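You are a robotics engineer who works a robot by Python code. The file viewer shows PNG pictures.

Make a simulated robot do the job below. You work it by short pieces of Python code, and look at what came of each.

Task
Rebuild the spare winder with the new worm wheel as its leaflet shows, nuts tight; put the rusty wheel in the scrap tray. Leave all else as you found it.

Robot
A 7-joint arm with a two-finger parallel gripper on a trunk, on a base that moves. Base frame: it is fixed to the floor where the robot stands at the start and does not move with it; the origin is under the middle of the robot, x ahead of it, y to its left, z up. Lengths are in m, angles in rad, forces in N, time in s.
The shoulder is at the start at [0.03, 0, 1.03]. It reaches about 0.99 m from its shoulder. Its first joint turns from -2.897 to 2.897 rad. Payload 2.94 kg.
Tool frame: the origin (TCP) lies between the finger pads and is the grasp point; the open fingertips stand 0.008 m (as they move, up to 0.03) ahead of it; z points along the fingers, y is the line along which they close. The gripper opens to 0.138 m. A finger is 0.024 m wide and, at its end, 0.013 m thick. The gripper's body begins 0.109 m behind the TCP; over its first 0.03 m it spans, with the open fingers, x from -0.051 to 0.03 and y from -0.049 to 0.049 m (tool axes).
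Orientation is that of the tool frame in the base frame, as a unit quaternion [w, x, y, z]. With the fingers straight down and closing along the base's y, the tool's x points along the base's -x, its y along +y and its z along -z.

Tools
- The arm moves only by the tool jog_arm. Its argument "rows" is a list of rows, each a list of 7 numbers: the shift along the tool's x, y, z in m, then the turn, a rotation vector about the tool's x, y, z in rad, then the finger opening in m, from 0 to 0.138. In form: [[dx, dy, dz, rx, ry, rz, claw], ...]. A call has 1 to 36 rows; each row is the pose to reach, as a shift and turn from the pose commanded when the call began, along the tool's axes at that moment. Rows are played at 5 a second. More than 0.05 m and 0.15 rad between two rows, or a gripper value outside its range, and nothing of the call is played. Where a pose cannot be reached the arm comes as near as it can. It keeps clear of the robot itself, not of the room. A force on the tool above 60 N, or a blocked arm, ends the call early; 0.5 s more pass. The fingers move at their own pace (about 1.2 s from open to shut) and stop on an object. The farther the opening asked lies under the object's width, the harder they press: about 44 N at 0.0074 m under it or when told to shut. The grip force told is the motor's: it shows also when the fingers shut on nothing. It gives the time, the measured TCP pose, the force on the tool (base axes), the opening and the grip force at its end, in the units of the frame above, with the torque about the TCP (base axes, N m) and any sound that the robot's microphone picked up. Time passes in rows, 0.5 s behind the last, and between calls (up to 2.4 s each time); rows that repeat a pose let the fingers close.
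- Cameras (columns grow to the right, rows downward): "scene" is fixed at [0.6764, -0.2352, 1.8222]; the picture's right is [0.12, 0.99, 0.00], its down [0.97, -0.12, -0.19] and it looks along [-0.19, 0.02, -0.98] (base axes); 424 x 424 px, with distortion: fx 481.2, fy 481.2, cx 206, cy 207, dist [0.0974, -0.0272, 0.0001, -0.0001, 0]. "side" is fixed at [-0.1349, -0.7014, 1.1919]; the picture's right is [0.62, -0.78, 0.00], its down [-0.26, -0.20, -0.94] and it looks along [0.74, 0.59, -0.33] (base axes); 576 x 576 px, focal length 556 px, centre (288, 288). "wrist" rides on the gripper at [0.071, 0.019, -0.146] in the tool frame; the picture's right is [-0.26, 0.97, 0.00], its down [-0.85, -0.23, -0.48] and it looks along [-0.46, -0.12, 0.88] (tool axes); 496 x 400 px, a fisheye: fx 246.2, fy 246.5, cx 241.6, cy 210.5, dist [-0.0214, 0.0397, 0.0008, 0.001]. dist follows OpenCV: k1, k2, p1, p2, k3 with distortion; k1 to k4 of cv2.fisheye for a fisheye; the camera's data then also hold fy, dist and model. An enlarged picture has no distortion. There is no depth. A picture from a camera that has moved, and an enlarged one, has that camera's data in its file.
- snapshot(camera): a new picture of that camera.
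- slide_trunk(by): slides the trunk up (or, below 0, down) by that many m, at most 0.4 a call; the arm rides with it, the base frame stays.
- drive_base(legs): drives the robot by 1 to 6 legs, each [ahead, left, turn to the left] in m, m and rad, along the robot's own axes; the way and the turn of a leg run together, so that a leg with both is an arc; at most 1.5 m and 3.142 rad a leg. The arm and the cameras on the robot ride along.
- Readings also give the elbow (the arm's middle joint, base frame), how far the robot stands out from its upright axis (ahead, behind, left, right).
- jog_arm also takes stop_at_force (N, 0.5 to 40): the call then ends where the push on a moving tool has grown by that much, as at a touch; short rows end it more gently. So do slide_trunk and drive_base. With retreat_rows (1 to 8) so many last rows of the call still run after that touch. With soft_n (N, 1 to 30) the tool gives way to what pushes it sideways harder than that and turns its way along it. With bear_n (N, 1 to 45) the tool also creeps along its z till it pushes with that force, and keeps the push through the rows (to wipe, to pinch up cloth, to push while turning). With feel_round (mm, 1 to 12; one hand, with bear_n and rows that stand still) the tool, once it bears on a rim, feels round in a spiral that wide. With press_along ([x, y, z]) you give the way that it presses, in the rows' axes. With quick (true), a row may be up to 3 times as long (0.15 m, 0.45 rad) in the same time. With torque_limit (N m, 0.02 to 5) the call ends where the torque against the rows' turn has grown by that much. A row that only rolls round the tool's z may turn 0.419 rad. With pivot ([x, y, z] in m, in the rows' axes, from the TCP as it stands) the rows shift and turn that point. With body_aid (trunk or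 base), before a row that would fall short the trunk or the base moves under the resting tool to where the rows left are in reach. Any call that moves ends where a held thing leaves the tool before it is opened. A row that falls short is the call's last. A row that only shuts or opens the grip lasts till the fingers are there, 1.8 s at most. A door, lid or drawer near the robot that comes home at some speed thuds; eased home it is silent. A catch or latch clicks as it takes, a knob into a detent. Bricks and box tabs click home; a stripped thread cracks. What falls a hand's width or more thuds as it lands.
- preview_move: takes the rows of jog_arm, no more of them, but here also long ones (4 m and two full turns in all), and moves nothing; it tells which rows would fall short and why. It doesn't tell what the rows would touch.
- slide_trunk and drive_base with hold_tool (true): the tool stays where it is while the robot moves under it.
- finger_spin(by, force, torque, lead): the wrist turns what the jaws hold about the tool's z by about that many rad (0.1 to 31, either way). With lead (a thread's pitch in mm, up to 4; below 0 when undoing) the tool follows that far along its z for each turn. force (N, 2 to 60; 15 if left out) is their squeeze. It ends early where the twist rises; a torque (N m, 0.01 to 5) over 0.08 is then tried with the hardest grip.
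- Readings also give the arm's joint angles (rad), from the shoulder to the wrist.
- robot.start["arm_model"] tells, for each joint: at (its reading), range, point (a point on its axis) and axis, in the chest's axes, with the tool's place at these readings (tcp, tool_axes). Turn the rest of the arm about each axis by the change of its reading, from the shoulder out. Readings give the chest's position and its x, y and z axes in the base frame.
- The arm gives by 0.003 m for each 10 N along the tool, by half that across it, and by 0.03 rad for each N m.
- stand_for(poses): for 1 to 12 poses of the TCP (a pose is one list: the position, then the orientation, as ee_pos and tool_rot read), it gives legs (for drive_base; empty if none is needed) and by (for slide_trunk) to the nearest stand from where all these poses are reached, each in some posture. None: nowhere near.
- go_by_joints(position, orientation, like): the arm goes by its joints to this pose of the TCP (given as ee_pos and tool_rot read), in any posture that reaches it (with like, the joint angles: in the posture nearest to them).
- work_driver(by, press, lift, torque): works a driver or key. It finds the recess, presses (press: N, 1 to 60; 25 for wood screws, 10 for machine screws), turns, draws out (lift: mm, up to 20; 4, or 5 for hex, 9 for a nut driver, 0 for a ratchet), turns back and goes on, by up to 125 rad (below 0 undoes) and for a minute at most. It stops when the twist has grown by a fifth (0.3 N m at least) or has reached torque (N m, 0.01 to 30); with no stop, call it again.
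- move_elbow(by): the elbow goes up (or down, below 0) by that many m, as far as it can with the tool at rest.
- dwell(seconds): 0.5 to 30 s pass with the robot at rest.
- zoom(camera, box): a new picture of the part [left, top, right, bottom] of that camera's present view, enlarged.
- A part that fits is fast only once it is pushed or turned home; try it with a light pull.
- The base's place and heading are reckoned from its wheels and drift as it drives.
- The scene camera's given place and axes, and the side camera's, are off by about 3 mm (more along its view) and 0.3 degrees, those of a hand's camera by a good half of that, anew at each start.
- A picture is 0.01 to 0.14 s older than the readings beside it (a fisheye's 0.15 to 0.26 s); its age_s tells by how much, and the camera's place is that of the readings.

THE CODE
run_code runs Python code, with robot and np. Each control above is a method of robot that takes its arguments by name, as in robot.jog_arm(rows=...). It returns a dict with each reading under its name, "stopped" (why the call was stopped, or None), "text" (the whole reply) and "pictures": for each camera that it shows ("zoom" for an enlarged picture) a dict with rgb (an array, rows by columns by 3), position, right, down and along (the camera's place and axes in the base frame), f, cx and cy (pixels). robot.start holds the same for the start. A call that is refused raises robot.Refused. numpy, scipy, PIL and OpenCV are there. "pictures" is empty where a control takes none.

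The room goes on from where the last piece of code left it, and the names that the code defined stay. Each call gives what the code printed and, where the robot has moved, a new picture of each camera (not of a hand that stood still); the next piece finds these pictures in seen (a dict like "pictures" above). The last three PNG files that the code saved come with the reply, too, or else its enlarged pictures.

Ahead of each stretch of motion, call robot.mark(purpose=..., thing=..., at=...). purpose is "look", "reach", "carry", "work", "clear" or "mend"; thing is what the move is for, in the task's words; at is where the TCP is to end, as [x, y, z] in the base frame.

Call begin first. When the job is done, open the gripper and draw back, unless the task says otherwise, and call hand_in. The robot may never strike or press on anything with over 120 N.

Request:
begin()

```text
The code runs in /workdir/runs/start0.
time_s: 0.0
ee_pos: [0.2844, -0.2114, 1.0691]
tool_rot: [0.0, 0.0, 1.0, 0.0]
force: [0.5, -0.1, 0.2]
ft_torque: [0.01, 0.0, 0.0]
opening: 0.1378
finger_force: 0.0
joint angles: [0.553, -0.145, -0.124, 1.953, -0.019, 1.332, -0.672]
elbow: [0.0134, 0.0043, 1.3932]
trunk travel left (down, up): [-0.25, 0.204]
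robot x, y, heading: [-0.004, -0.0016, 0.001]
stands out: [0.335, 0.283, 0.283, 0.304]
chest position: [0.0012, -0.0, 1.03]
chest axes: [[1.0, 0.0, 0.0], [0.0, 1.0, 0.0], [0.0, 0.0, 1.0]]
at 0 s; pictures: scene, wrist, side
```

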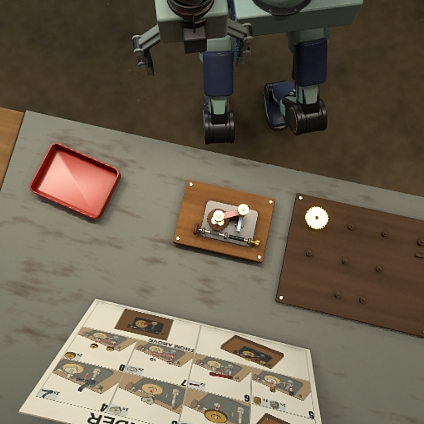

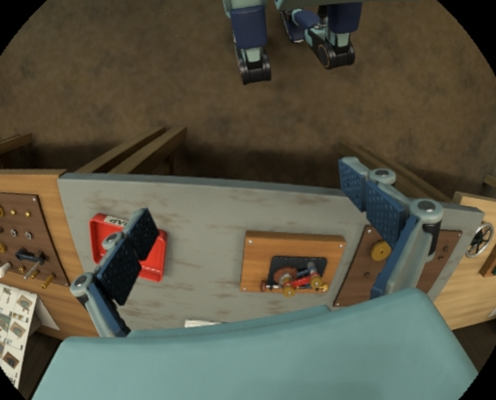

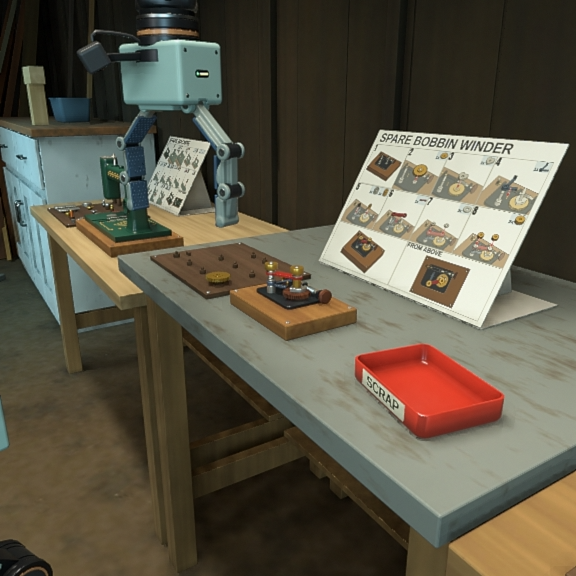

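```python
from PIL import Image
import json
print(robot.start.keys())
print({k:(v if k!='pictures' else None) for k,v in robot.start.items()})
def save(p,name,scale=1):
    im=Image.fromarray(np.asarray(p['rgb']).astype(np.uint8))
    if scale!=1: im=im.resize((int(im.width*scale),int(im.height*scale)),Image.LANCZOS)
    im.save(name)
def Z(cam,box,name=None,scale=1):
    r=robot.zoom(camera=cam,box=box)
    p=r['pictures']['zoom']
    if name: save(p,name,scale)
    return p
a=Z('side',[320,120,576,340],'a.png')
print(a['rgb'].shape,{k:v for k,v in a.items() if k!='rgb'})
b=Z('side',[220,235,365,345],'b.png')
c=Z('scene',[165,165,285,285],'c.png')
```

```text
dict_keys(['stopped', 'text', 'time_s', 'ee_pos', 'tool_rot', 'force', 'ft_torque', 'opening', 'finger_force', 'joint angles', 'elbow', 'trunk travel left (down, up)', 'robot x, y, heading', 'stands out', 'chest position', 'chest axes', 'pictures', 'arm_model'])
{'stopped': None, 'text': 'time_s: 0.0\nee_pos: [0.2844, -0.2114, 1.0691]\ntool_rot: [0.0, 0.0, 1.0, 0.0]\nforce: [0.5, -0.1, 0.2]\nft_torque: [0.01, 0.0, 0.0]\nopening: 0.1378\nfinger_force: 0.0\njoint angles: [0.553, -0.145, -0.124, 1.953, -0.019, 1.332, -0.672]\nelbow: [0.0134, 0.0043, 1.3932]\ntrunk travel left (down, up): [-0.25, 0.204]\nrobot x, y, heading: [-0.004, -0.0016, 0.001]\nstands out: [0.335, 0.283, 0.283, 0.304]\nchest position: [0.0012, -0.0, 1.03]\nchest axes: [[1.0, 0.0, 0.0], [0.0, 1.0, 0.0], [0.0, 0.0, 1.0]]', 'time_s': 0.0, 'ee_pos': [0.2844, -0.2114, 1.0691], 'tool_rot': [0.0, 0.0, 1.0, 0.0], 'force': [0.5, -0.1, 0.2], 'ft_torque': [0.01, 0.0, 0.0], 'opening': 0.1378, 'finger_force': 0.0, 'joint angles': [0.553, -0.145, -0.124, 1.953, -0.019, 1.332, -0.672], 'elbow': [0.0134, 0.0043, 1.3932], 'trunk travel left (down, up)': [-0.25,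 0.204], 'robot x, y, heading': [-0.004, -0.0016, 0.001], 'stands out': [0.335, 0.283, 0.283, 0.304], 'chest position': [0.0012, -0.0, 1.03], 'chest axes': [[1.0, 0.0, 0.0], [0.0, 1.0, 0.0], [0.0, 0.0, 1.0]], 'pictures': None, 'arm_model': {'at': [0.55362, -0.14556, -0.12444, 1.95372, -0.01868, 1.33238, -0.67248], 'range': [[-2.86234, 2.86234], [-1.46608, 2.05949], [-2.56563, 2.56563], [0.03491, 2.56563], [-2.86234, 2.86234], [-2.00713, 2.00713], [-3.00197, 3.00197]], 'point': [[0.03, 0.0, -0.14], [0.03, 0.0, 0.0], [0.0167, 0.0082, 0.1069], [0.0119, 0.0062, 0.3611], [0.103, -0.0671, 0.3679], [0.2839, -0.2112, 0.3117], [0.2839, -0.2112, 0.2417]], 'axis': [[0.0, 0.0, -1.0], [0.5257, 0.8507, 0.0], [-0.1233, 0.0762, 0.9894], [0.6261, 0.7795, 0.018], [0.7602, -0.6052, -0.2362], [0.6228, 0.7824, -0.0001], [-0.0001, 0.0, -1.0]], 'slides': [False, False, False, False, False, False, False], 'tcp': [0.2839, -0.2112, 0.0397], 'tool_axes': [[-1.0, -0.0001, 0.0001], [-0.0001, 1.0, 0.0], [-0.0001, 0.0, -1.0]]}}
(576, 576, 3) {'position': array([-0.1349, -0.7014,  1.1919]), 'right': array([ 0.6196, -0.7849,  0.    ]), 'down': array([-0.258 , -0.2036, -0.9444]), 'along': array([ 0.7413,  0.5851, -0.3287]), 'f': 1251.5, 'cx': -72.0, 'cy': 418.5, 'age_s': 0.046}
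at 0 s; pictures: a.png, b.png, c.png
```

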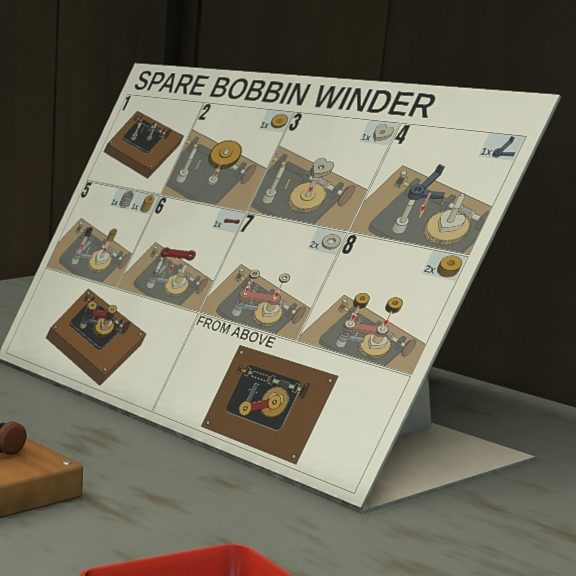

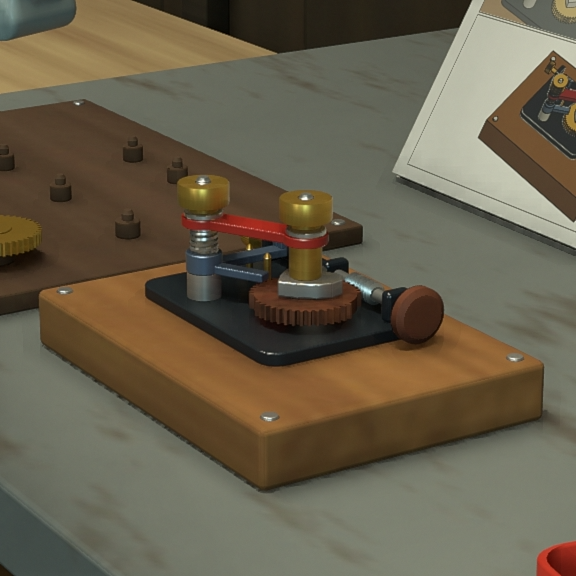

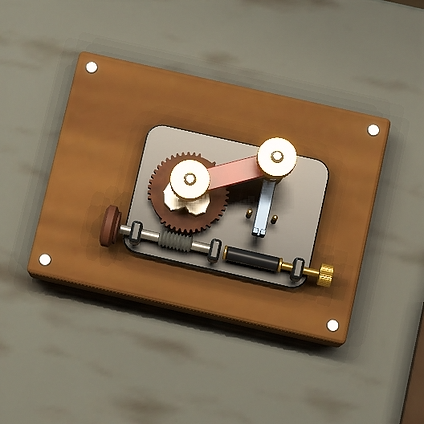

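```python
a=Z('side',[355,155,455,225],'a.png',1.6)
b=Z('side',[440,160,560,240],'b.png',1.6)
c=Z('side',[335,190,435,260],'c.png',1.6)
```

```text
at 0 s; pictures: a.png, b.png, c.png
```

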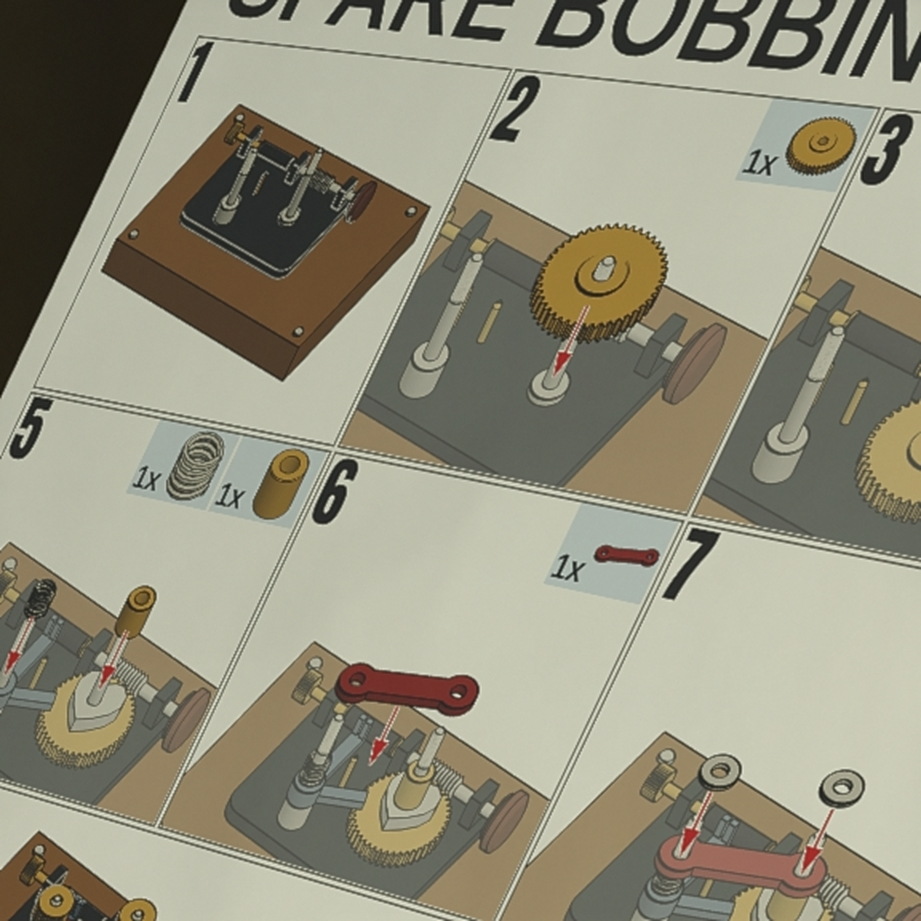

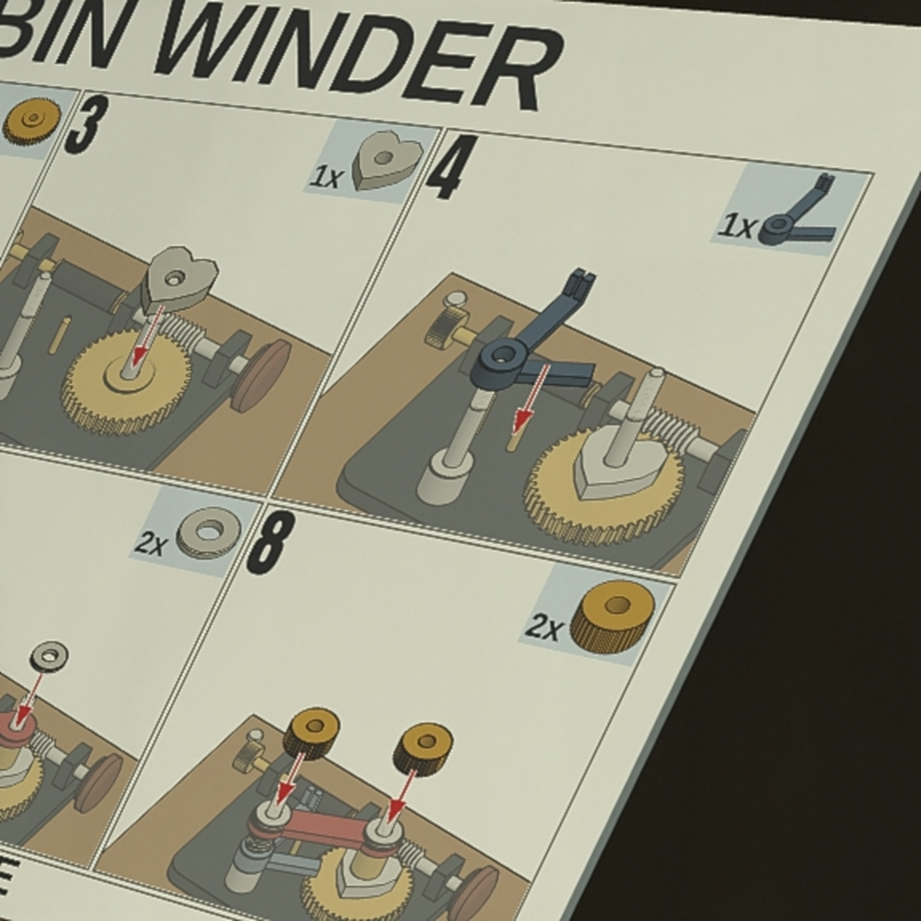

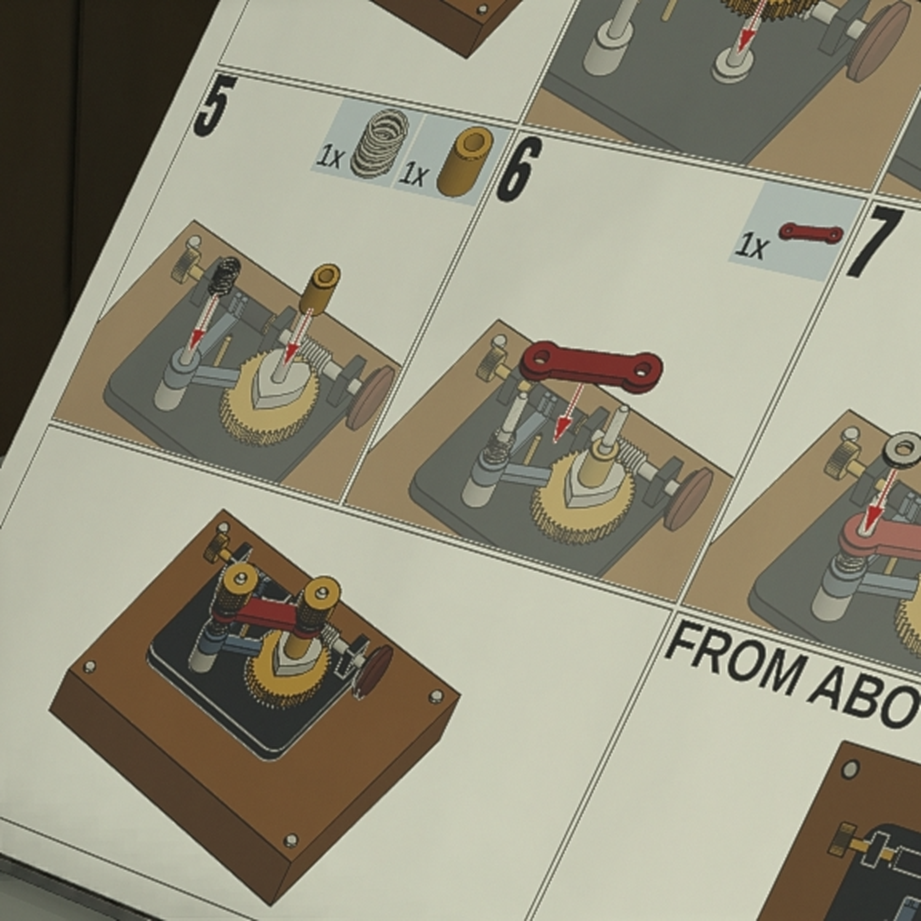

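```python
a=Z('side',[405,205,525,285],'a.png',1.6)
b=Z('side',[400,250,485,325],'b.png',1.6)
c=Z('scene',[20,270,330,424],'c.png',2)
```

```text
at 0 s; pictures: a.png, b.png, c.png
```

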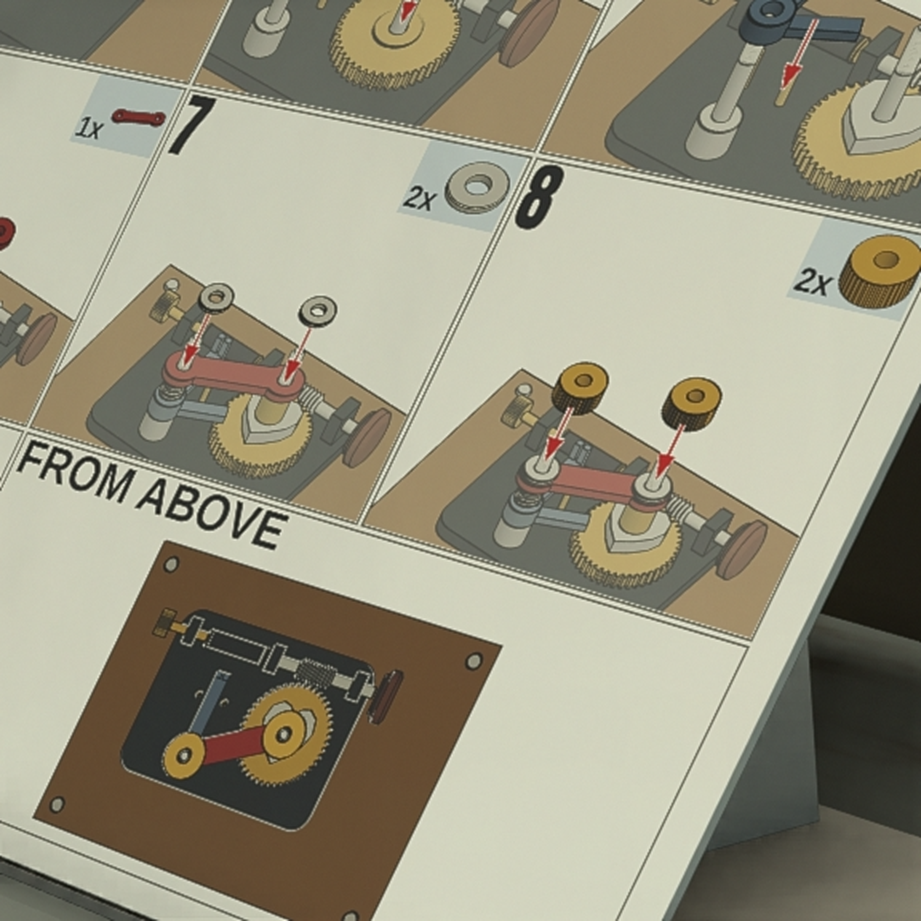

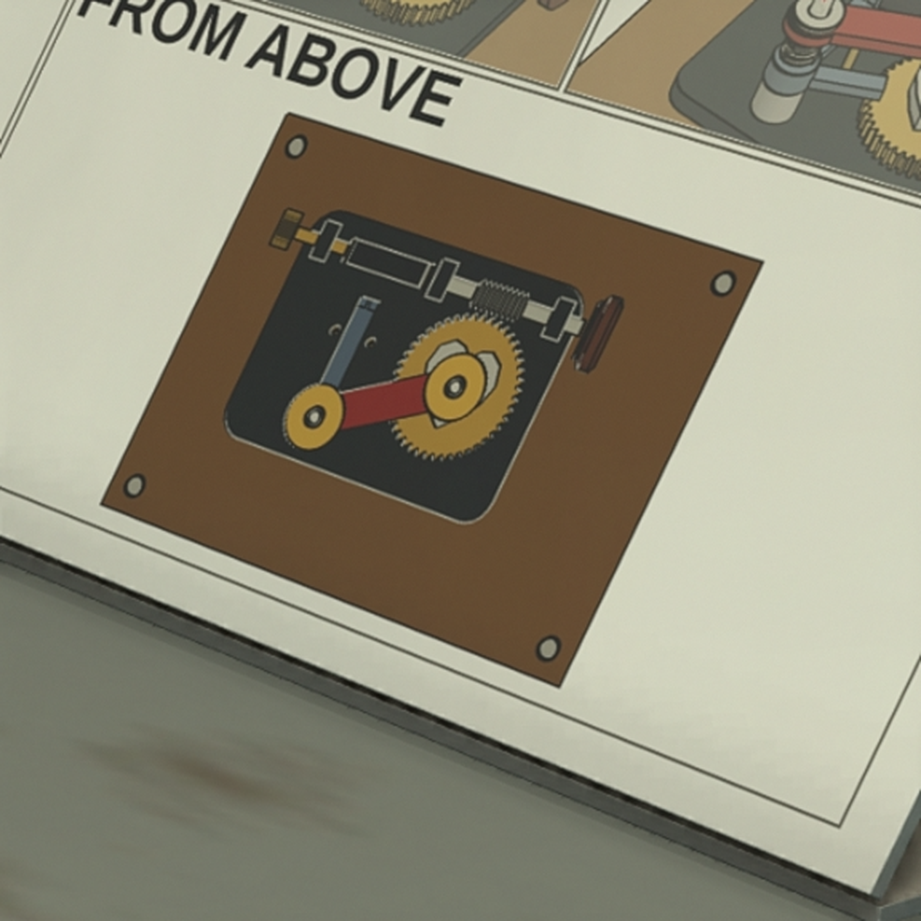

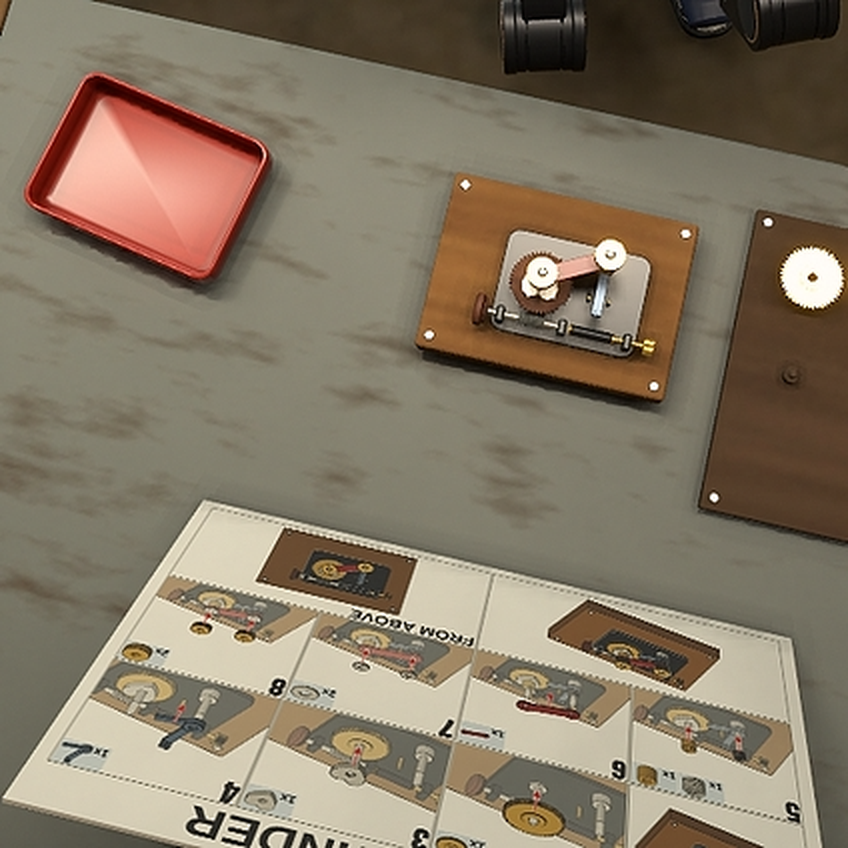

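```python
sb=Z('scene',[270,185,424,339],'a.png',2.2)
sd=Z('side',[140,220,320,320],'b.png',1.7)
sw=Z('side',[245,245,341,341],'c.png',1.7)
```

```text
at 0 s; pictures: a.png, b.png, c.png
```

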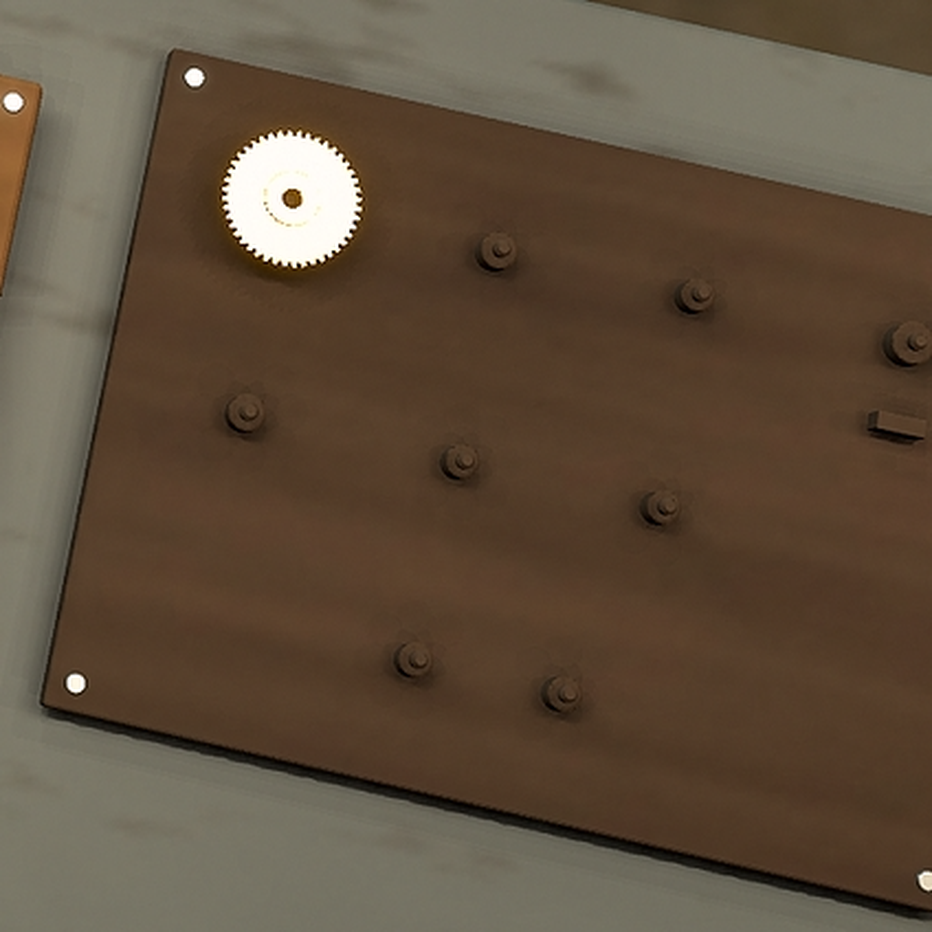

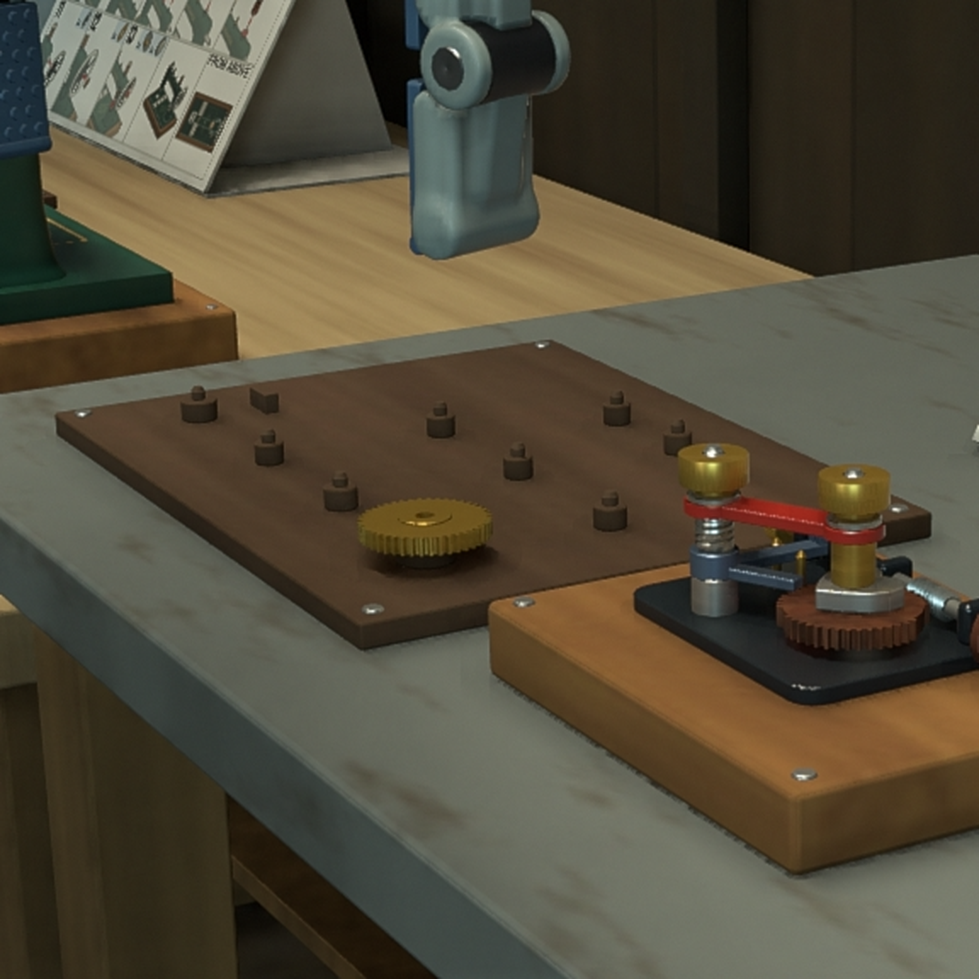

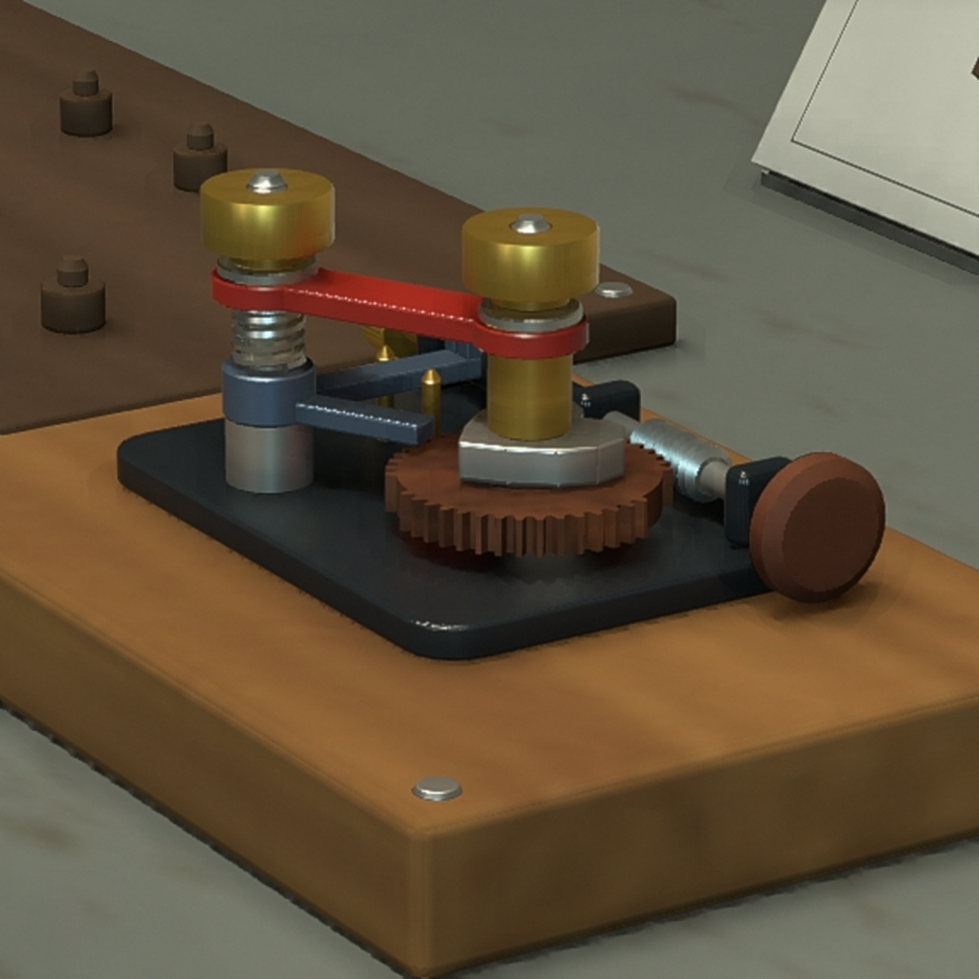

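```python
import cv2
from scipy.spatial.transform import Rotation as Rot
from scipy.optimize import least_squares
np.set_printoptions(precision=4,suppress=True,linewidth=150)
def axes(p):
    R=np.array([p['right'],p['down'],p['along']],float)
    U,_,Vt=np.linalg.svd(R); return U@Vt
def ray(p,u,v):
    d=np.array([(u-p['cx'])/p['f'],(v-p['cy'])/p['f'],1.0])@axes(p)
    return np.array(p['position'],float),d/np.linalg.norm(d)
def proj(p,X):
    X=np.asarray(X,float); c=(X-p['position'])@axes(p).T
    return np.stack([p['cx']+p['f']*c[...,0]/c[...,2],p['cy']+p['f']*c[...,1]/c[...,2]],-1)
def tri(obs):
    A=np.zeros((3,3));b=np.zeros(3);rs=[]
    for p,u,v in obs:
        o,d=ray(p,u,v);M=np.eye(3)-np.outer(d,d);A+=M;b+=M@o;rs.append((o,M))
    X=np.linalg.solve(A,b)
    return X,[round(float(np.linalg.norm(M@(X-o)))*1000,2) for o,M in rs]
def onz(p,u,v,z):
    o,d=ray(p,u,v);return o+d*(z-o[2])/d[2]
sc=Z('scene',[165,165,285,285],'c.png',2.2)
def U(uv,s): return ((uv[0]+.5)/s-.5,(uv[1]+.5)/s-.5)
pairs={'wheel':((292,198),(426,514)),'p1':((501,248),(340,475)),'p2':((701,291),(268,432)),'p3':((917,341),(198,388)),
'q1':((249,411),(610,494)),'q2':((464,459),(517,445)),'q3':((667,505),(440,404)),'r1':((418,660),(678,423)),'r2':((568,693),(616,393)),
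's1':((194,77),(373,608)),'s2':((76,683),(897,508)),'s3':((927,880),(542,344))}
for k,(a,b) in pairs.items():
    print(k,*tri([(sb,*U(a,932/424)),(sd,*U(b,979/576))]))
s1=Z('scene',[195,190,266,261],'a.png',2.2)
print({k:v for k,v in s1.items() if k!='rgb'})
```

```text
wheel [ 0.5442 -0.0009  0.882 ] [1.85, 1.85]
p1 [0.5678 0.0654 0.8774] [1.54, 1.54]
p2 [0.5896 0.1273 0.8772] [1.76, 1.76]
p3 [0.6138 0.1937 0.8775] [1.47, 1.47]
q1 [ 0.6104 -0.0245  0.8772] [1.62, 1.62]
q2 [0.6338 0.0417 0.8774] [1.43, 1.43]
q3 [0.6561 0.1035 0.8773] [1.6, 1.6]
r1 [0.6947 0.0164 0.8765] [1.49, 1.49]
r2 [0.7105 0.0616 0.877 ] [1.5, 1.5]
s1 [ 0.4977 -0.0226  0.8663] [1.79, 1.79]
s2 [ 0.689  -0.0907  0.8654] [1.47, 1.47]
s3 [0.7818 0.1678 0.865 ] [1.54, 1.54]
{'position': array([ 0.6764, -0.2352,  1.8222]), 'right': array([0.1189, 0.9929, 0.    ]), 'down': array([ 0.9749, -0.1168, -0.1896]), 'along': array([-0.1882,  0.0225, -0.9819]), 'f': 2878.1, 'cx': 65.7, 'cy': 101.5, 'age_s': 0.019}
at 0 s; pictures: c.png, a.png
```

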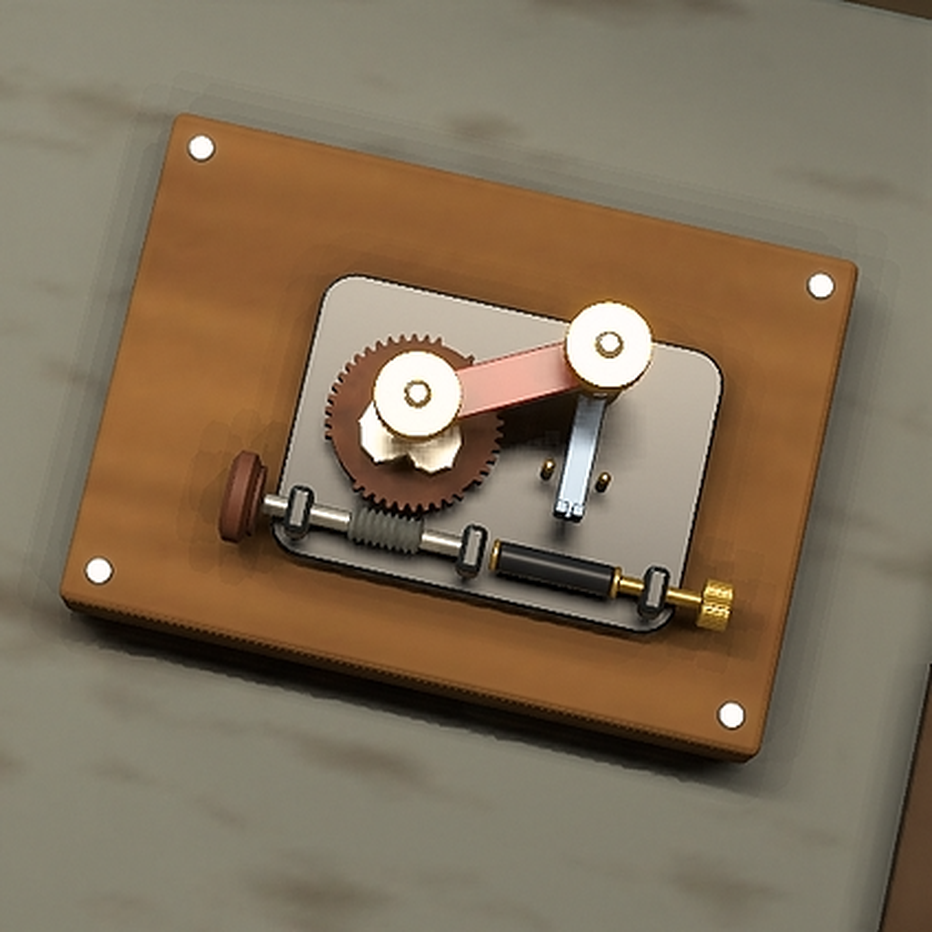

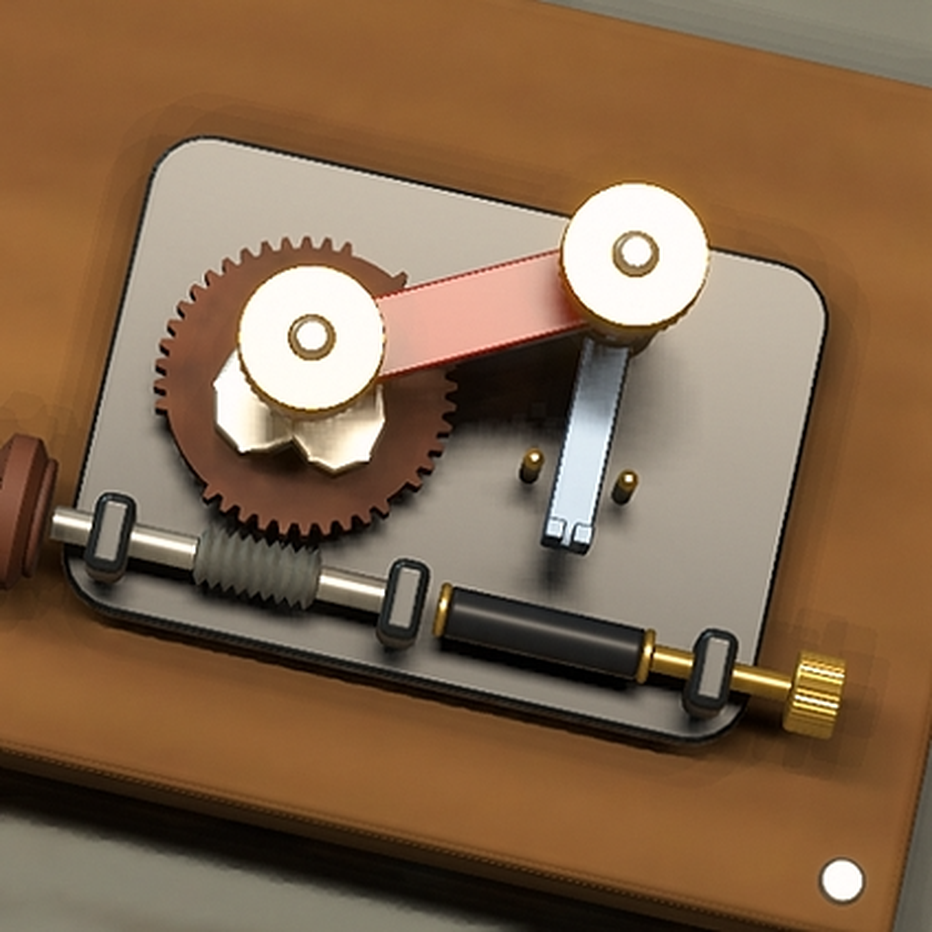

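```python
S=932/424; D=979/576
PA,e=tri([(s1,*U((311,336),S)),(sw,*U((530,222),D))]);print('A (wheel post) top',PA,e)
PB,e=tri([(s1,*U((635,251),S)),(sw,*U((266,178),D))]);print('B (lever post) top',PB,e, np.linalg.norm(PA-PB))
print('pin1',*tri([(s1,*U((534,457),S)),(sw,*U((431,371),D))]))
print('pin2',*tri([(s1,*U((629,479),S)),(sw,*U((386,347),D))]))
print('w1',*tri([(sc,*U((201,147),S)),(sw,*U((437,786),D))]))
print('w2',*tri([(sc,*U((820,285),S)),(sd,*U((524,602),D))]))
# silhouette heights along post axes
def hz(p,P,v,s):
    zs=np.linspace(0.84,0.96,1201);X=np.c_[np.full_like(zs,P[0]),np.full_like(zs,P[1]),zs]
    uv=proj(p,X);return np.interp((v+.5)/s-.5,uv[::-1,1],zs[::-1])
PAs=onz(sw,*U((530,222),D),PA[2]);PBs=onz(sw,*U((266,178),D),PB[2])
dist=lambda P:(P-sw['position'])@axes(sw)[2]
print('mm/px',dist(PA)/sw['f']/D*1000,dist(PB)/sw['f']/D*1000)
for n,v in [('nut top',229),('nut bot',288),('washer top',309),('washer bot/link top',318),('link bot',340),('sleeve bot',425),('cam bot',460),('wheel top',470),('wheel bot',510)]:
    print('A',n,hz(sw,PAs,v,D))
for n,v in [('nut top',188),('nut bot',242),('washer top',263),('link top',272),('link bot',295),('lever top',367),('lever bot',412),('plate',478)]:
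    print('B',n,hz(sw,PBs,v,D))
w=robot.snapshot(camera='wrist')['pictures']['wrist']
print({k:v for k,v in w.items() if k!='rgb'})
wz=Z('wrist',[235,215,355,335],'a.png',2)
print({k:v for k,v in wz.items() if k!='rgb'},wz['rgb'].shape)
Z('side',[100,100,270,270],'b.png',1.6);
```

```text
A (wheel post) top [ 0.5267 -0.1948  0.9374] [1.7, 1.7]
B (lever post) top [ 0.5201 -0.1475  0.9374] [1.74, 1.74] 0.047765825621357054
pin1 [ 0.5426 -0.1629  0.9025] [1.7, 1.7]
pin2 [ 0.5476 -0.1495  0.9026] [1.77, 1.77]
w1 [ 0.4467 -0.2397  0.8817] [1.81, 1.81]
w2 [ 0.5016 -0.0862  0.8811] [1.74, 1.74]
mm/px 0.15346716922443204 0.15748356212540623
A nut top 0.9363056992430935
A nut bot 0.9268110873807548
A washer top 0.9234151926422681
A washer bot/link top 0.9219571496547905
A link bot 0.9183863080225096
A sleeve bot 0.9044993763150426
A cam bot 0.898739071684171
A wheel top 0.897088718394249
A wheel bot 0.8904669623950544
B nut top 0.9357328289953512
B nut bot 0.9268410058939458
B washer top 0.9233673325067439
B link top 0.921875902995742
B link bot 0.9180570536879115
B lever top 0.9060330210333832
B lever bot 0.8984641422967538
B plate 0.8872873359528192
{'position': array([ 0.2141, -0.1919,  1.2155]), 'right': array([ 0.2611,  0.9653, -0.002 ]), 'down': array([ 0.8491, -0.2287,  0.4761]), 'along': array([ 0.4591, -0.126 , -0.8794]), 'f': 246.2, 'cx': 241.6, 'cy': 210.5, 'fy': 246.5, 'dist': array([-0.0214,  0.0397,  0.0008,  0.001 ]), 'model': 'fisheye', 'age_s': 0.206}
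{'position': array([ 0.2141, -0.1919,  1.2155]), 'right': array([ 0.2611,  0.9653, -0.002 ]), 'down': array([ 0.8491, -0.2287,  0.4761]), 'along': array([ 0.4591, -0.126 , -0.8794]), 'f': 848.6, 'cx': 27.2, 'cy': -15.7, 'age_s': 0.206} (496, 496, 3)
at 0 s; pictures: a.png, b.png
```

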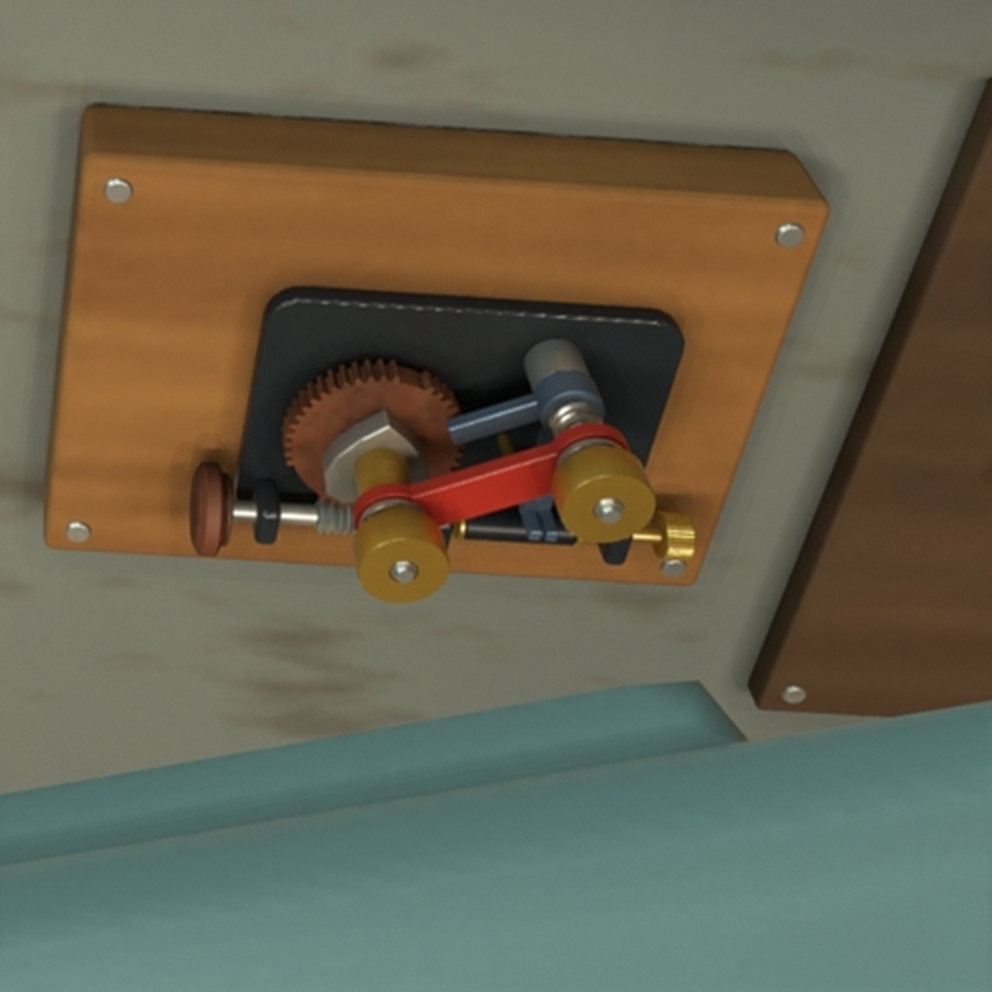

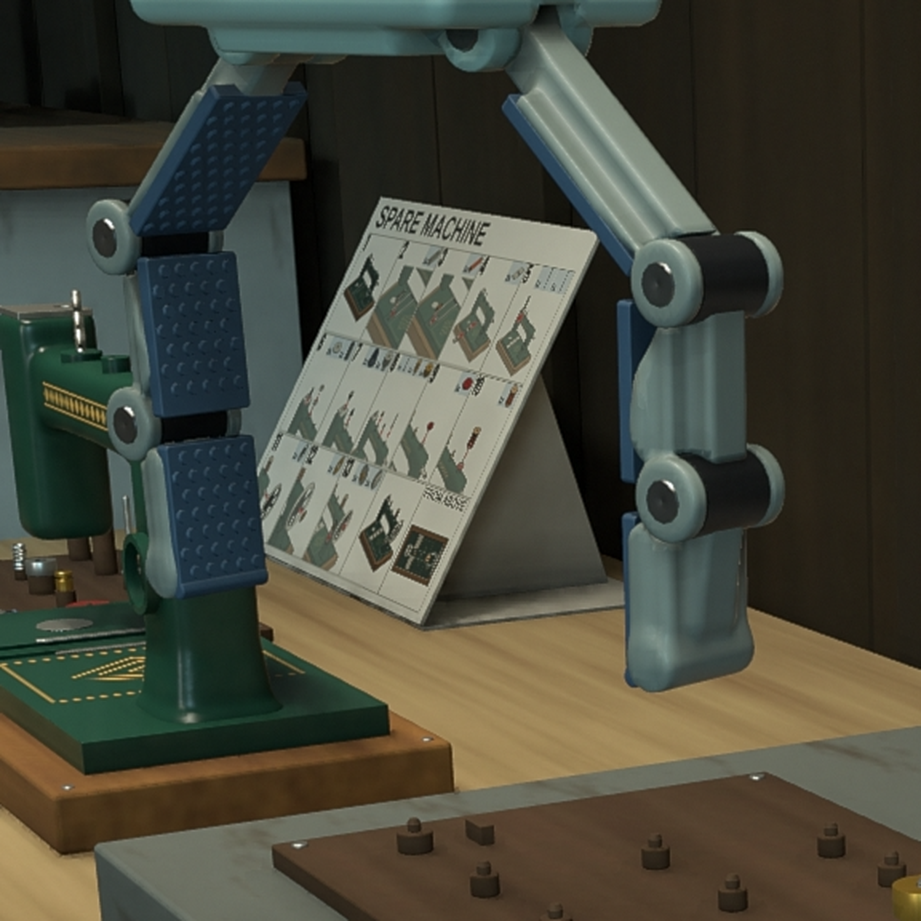

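```python
R0=np.diag([-1.,1,-1])
def Ry(psi): return Rot.from_euler('z',psi,degrees=True).as_matrix()@R0
def q2R(q): return Rot.from_quat([q[1],q[2],q[3],q[0]]).as_matrix()
def R2q(R):
    q=Rot.from_matrix(R).as_quat();return [float(q[3]),float(q[0]),float(q[1]),float(q[2])]
def yaw_of(R): return np.degrees(np.arctan2(-R[1,0],-R[0,0]))
class St: pass
st=St(); st.r=robot.start; st.p=np.array(st.r['ee_pos']); st.R=R0.copy(); st.op=0.138; st.cp=st.p.copy()
LOG=[]
def show(r):
    R=q2R(r['tool_rot'])
    print('t',r['time_s'],'pos',r['ee_pos'],'yaw %.2f'%yaw_of(R),'lean',np.round(R[:2,2],4),'F',r['force'],'T',r['ft_torque'],'op',r['opening'],'ff',r['finger_force'],'stop',r['stopped'])
    known=('time_s','ee_pos','tool_rot','force:','ft_torque','opening','finger_force','joint angles','elbow','trunk travel','robot x','stands out','chest ')
    for l in r['text'].split('\n'):
        if not l.startswith(known): print('   >',l)
def upd(r):
    st.r=r; st.p=np.array(r['ee_pos']); LOG.append({k:v for k,v in r.items() if k!='pictures'}); show(r)
def plan(wps,vmax=0.22,acc=0.35,blend=0.03,wmax=38.,start=None):
    """wps: (pos,yaw,opening[,speed]); gives a list of (pos,yaw,opening) at 5 Hz on a rounded path"""
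    P=[np.r_[st.cp if start is None else start,yaw_of(st.R),st.op]];V=[]
    for w in wps:
        P.append(np.r_[w[0],w[1],w[2]]);V.append(w[3] if len(w)>3 else vmax)
    P=np.array(P);k=vmax/wmax
    L=lambda d:max(np.linalg.norm(d[:3]),abs(d[3])*k,1e-6)
    pts=[P[0]];vs=[V[0]]
    def line(a,b,v):
        n=max(2,int(L(b-a)/0.0005))
        for t in np.linspace(0,1,n+1)[1:]: pts.append(a+(b-a)*t);vs.append(v)
    cur=P[0]
    for i in range(1,len(P)-1):
        l0=np.linalg.norm((P[i]-P[i-1])[:3]);l1=np.linalg.norm((P[i+1]-P[i])[:3])
        b=blend[i-1] if np.ndim(blend) else blend
        a=P[i]+(P[i-1]-P[i])*min(b/max(l0,1e-9),0.5);c=P[i]+(P[i+1]-P[i])*min(b/max(l1,1e-9),0.5)
        line(cur,a,V[i-1])
        for t in np.linspace(0,1,60)[1:]:
            pts.append((1-t)**2*a+2*t*(1-t)*P[i]+t*t*c);vs.append(V[i-1]+(V[i]-V[i-1])*t)
        cur=c
    line(cur,P[-1],V[-1])
    pts=np.array(pts);vs=np.array(vs,float);ds=np.array([L(d) for d in np.diff(pts,axis=0)])
    vs[0]=vs[-1]=0.006
    for i in range(1,len(vs)): vs[i]=min(vs[i],np.sqrt(vs[i-1]**2+2*acc*ds[i-1]))
    for i in range(len(vs)-2,-1,-1): vs[i]=min(vs[i],np.sqrt(vs[i+1]**2+2*acc*ds[i]))
    T=np.r_[0,np.cumsum(ds/((vs[1:]+vs[:-1])/2))]
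    n=max(1,int(np.ceil(T[-1]/0.2)));tt=np.linspace(0,T[-1],n+1)[1:]
    out=np.array([np.interp(tt,T,pts[:,j]) for j in range(5)]).T
    return [(o[:3],o[3],o[4]) for o in out]
def torows(path):
    return [[*map(float,st.R.T@(p-st.cp)),*map(float,Rot.from_matrix(st.R.T@Ry(y)).as_rotvec()),float(np.clip(o,0,0.138))] for p,y,o in path]
def play(path,**kw):
    rows=torows(path); r=robot.jog_arm(rows=rows,**kw)
    st.R=Ry(path[-1][1]); st.op=float(path[-1][2]); st.cp=np.array(path[-1][0],float)
    upd(r)
    if r['stopped']: st.cp=st.p.copy()
    print('   rows',len(rows),'measured-commanded mm',np.round((st.p-st.cp)*1000,2))
    return r
def go(wps,kw={},**pk): return play(plan(wps,**pk),**kw)
def mark(purpose,thing,at): robot.mark(purpose=purpose,thing=thing,at=[round(float(x),4) for x in at])
poses=[[0.527,-0.195,0.96]+R2q(Ry(0)),[0.703,0.039,0.90]+R2q(Ry(70)),[0.703,0.039,0.95]+R2q(Ry(70)),[0.614,0.194,0.90]+R2q(Ry(0)),[0.656,0.104,0.95]+R2q(Ry(0))]
print(robot.stand_for(poses=poses))
for p in poses:
    rows=torows([(np.array(p[:3]),yaw_of(q2R(p[3:])),0.03)])
    print(robot.preview_move(rows=rows)['text'])
full=robot.start['pictures']['scene']
lf=Z('scene',[20,114,330,424])
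for n,uv in [('leaflet corner L',(205,501)),('leaflet corner R',(792,637)),('tray',(148,176)),('tray c1',(92,73)),('tray c2',(271,148)),('tray c3',(203,281)),('tray c4',(24,200))]:
    print(n,onz(lf,*U(uv,2),0.856 if 'leaf' in n else 0.88))
```

```text
{'stopped': None, 'text': 'legs: [[0.15, 0.0, 0.0]]\nby: 0.0', 'legs': [[0.15, 0.0, 0.0]], 'by': 0.0, 'pictures': {}}
every row is in reach
every row is in reach
every row is in reach
every row is in reach
every row is in reach
leaflet corner L [ 0.6412 -0.4484  0.856 ]
leaflet corner R [ 0.7836 -0.0474  0.856 ]
tray [ 0.4045 -0.4666  0.88  ]
tray c1 [ 0.3211 -0.5024  0.88  ]
tray c2 [ 0.3941 -0.3758  0.88  ]
tray c3 [ 0.4868 -0.4327  0.88  ]
tray c4 [ 0.4118 -0.5572  0.88  ]
at 0 s; pictures: scene, wrist, side, 025_zoom.png
```

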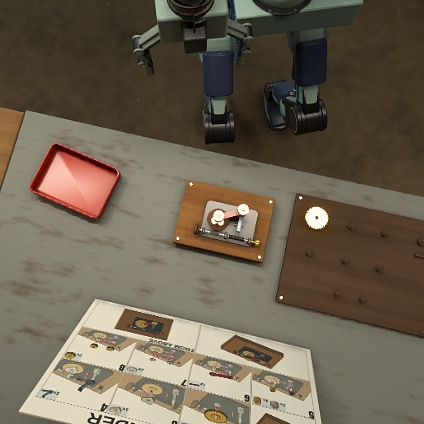

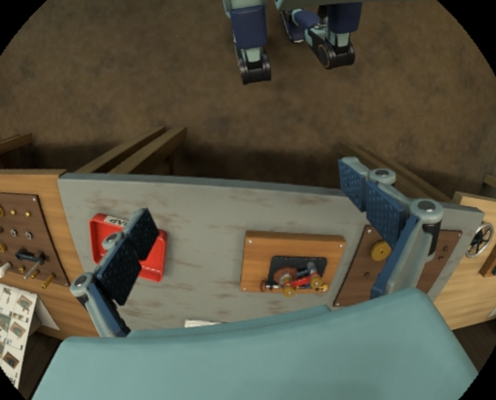

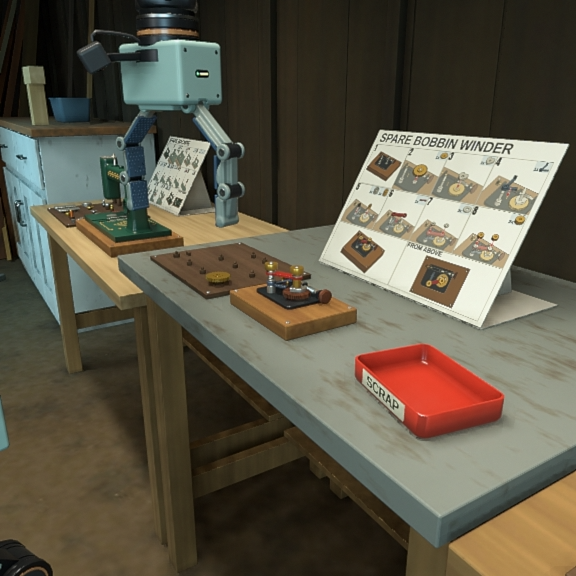

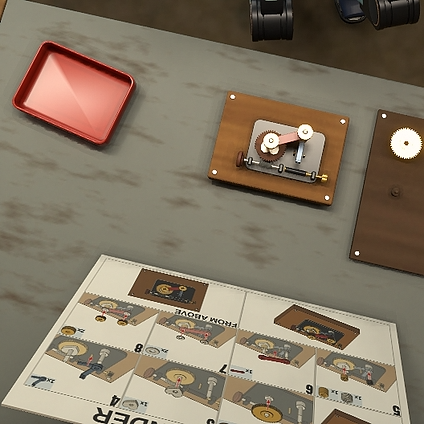

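```python
def fproj(p,X):
    c=(np.asarray(X,float)-p['position'])@axes(p).T
    x,y=c[0]/c[2],c[1]/c[2]
    if p.get('model')=='fisheye':
        r=np.hypot(x,y);th=np.arctan2(np.hypot(c[0],c[1]),c[2]);k=p['dist']
        s=th*(1+k[0]*th**2+k[1]*th**4+k[2]*th**6+k[3]*th**8)/max(r,1e-9)
    elif 'dist' in p:
        k=p['dist'];r2=x*x+y*y;s=1+k[0]*r2+k[1]*r2*r2
    else: s=1
    return np.array([p['cx']+p['f']*x*s,p['cy']+p.get('fy',p['f'])*y*s])
SZ={'scene':(424,424),'side':(576,576),'wrist':(496,400)}
def ZA(cam,X,mag=6,base=None):
    """enlarged picture round a point"""
    base=base or robot.snapshot(camera=cam)['pictures'][cam]
    u,v=fproj(base,X);W,H=SZ[cam];s=int(np.ceil(W/mag))
    l=int(np.clip(round(u-s/2),0,W-s));t=int(np.clip(round(v-s/2),0,H-s))
    return Z(cam,[l,t,l+s,t+s])
LM={'w1':[0.4467,-0.2397,0.8815],'w2':[0.5016,-0.0862,0.8815],'w3':[0.5532,-0.2778,0.8815],'w4':[0.608,-0.1243,0.8815],
 's1':[0.4977,-0.0226,0.866],'s2':[0.689,-0.0907,0.866],'s3':[0.7818,0.1678,0.866],'s4':[0.590,0.236,0.866],'A':PA,'B':PB}
LM={k:np.array(v,float) for k,v in LM.items()}
PEG={'W':[0.5442,-0.0009,0.882],'p1':[0.5678,0.0654,0.8773],'p2':[0.5896,0.1273,0.8773],'p3':[0.6138,0.1937,0.8773],'q1':[0.6104,-0.0245,0.8773],'q2':[0.6338,0.0417,0.8773],'q3':[0.6561,0.1035,0.8773],'r1':[0.6947,0.0164,0.8773],'r2':[0.7105,0.0616,0.8773]}
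PEG={k:np.array(v) for k,v in PEG.items()}
REF={}
for cam in ['scene','side','wrist']:
    base=robot.snapshot(camera=cam)['pictures'][cam]
    for k,X in {**LM,**PEG}.items():
        u,v=fproj(base,X)
        if 0<u<SZ[cam][0] and 0<v<SZ[cam][1]: REF[cam,k]=ZA(cam,X,base=base)
POSE0=(st.p.copy(),q2R(st.r['tool_rot']))
print(len(REF))
hov=np.array([PA[0],PA[1],0.995])
mark('reach','nut on the wheel post',hov)
r=go([([0.49,-0.197,1.035],0,0.04),(hov,0,0.034)],blend=0.05)
a=ZA('wrist',hov-[0,0,0.045],mag=4);save(a,'a.png',2)
b=ZA('side',hov-[0,0,0.035],mag=5);save(b,'b.png',1.7)
```

```text
55
t 2.2 pos [0.5259, -0.1953, 0.9944] yaw 0.00 lean [-0.002  0.002] F [-0.4, -0.7, 1.1] T [0.03, 0.02, -0.02] op 0.0348 ff 0.2 stop None
   > joints allow a turn about the tool's z of: [4.014, -3.316]
   rows 9 measured-commanded mm [-0.81 -0.47 -0.6 ]
at 2 s; pictures: scene, wrist, side, a.png, b.png
```

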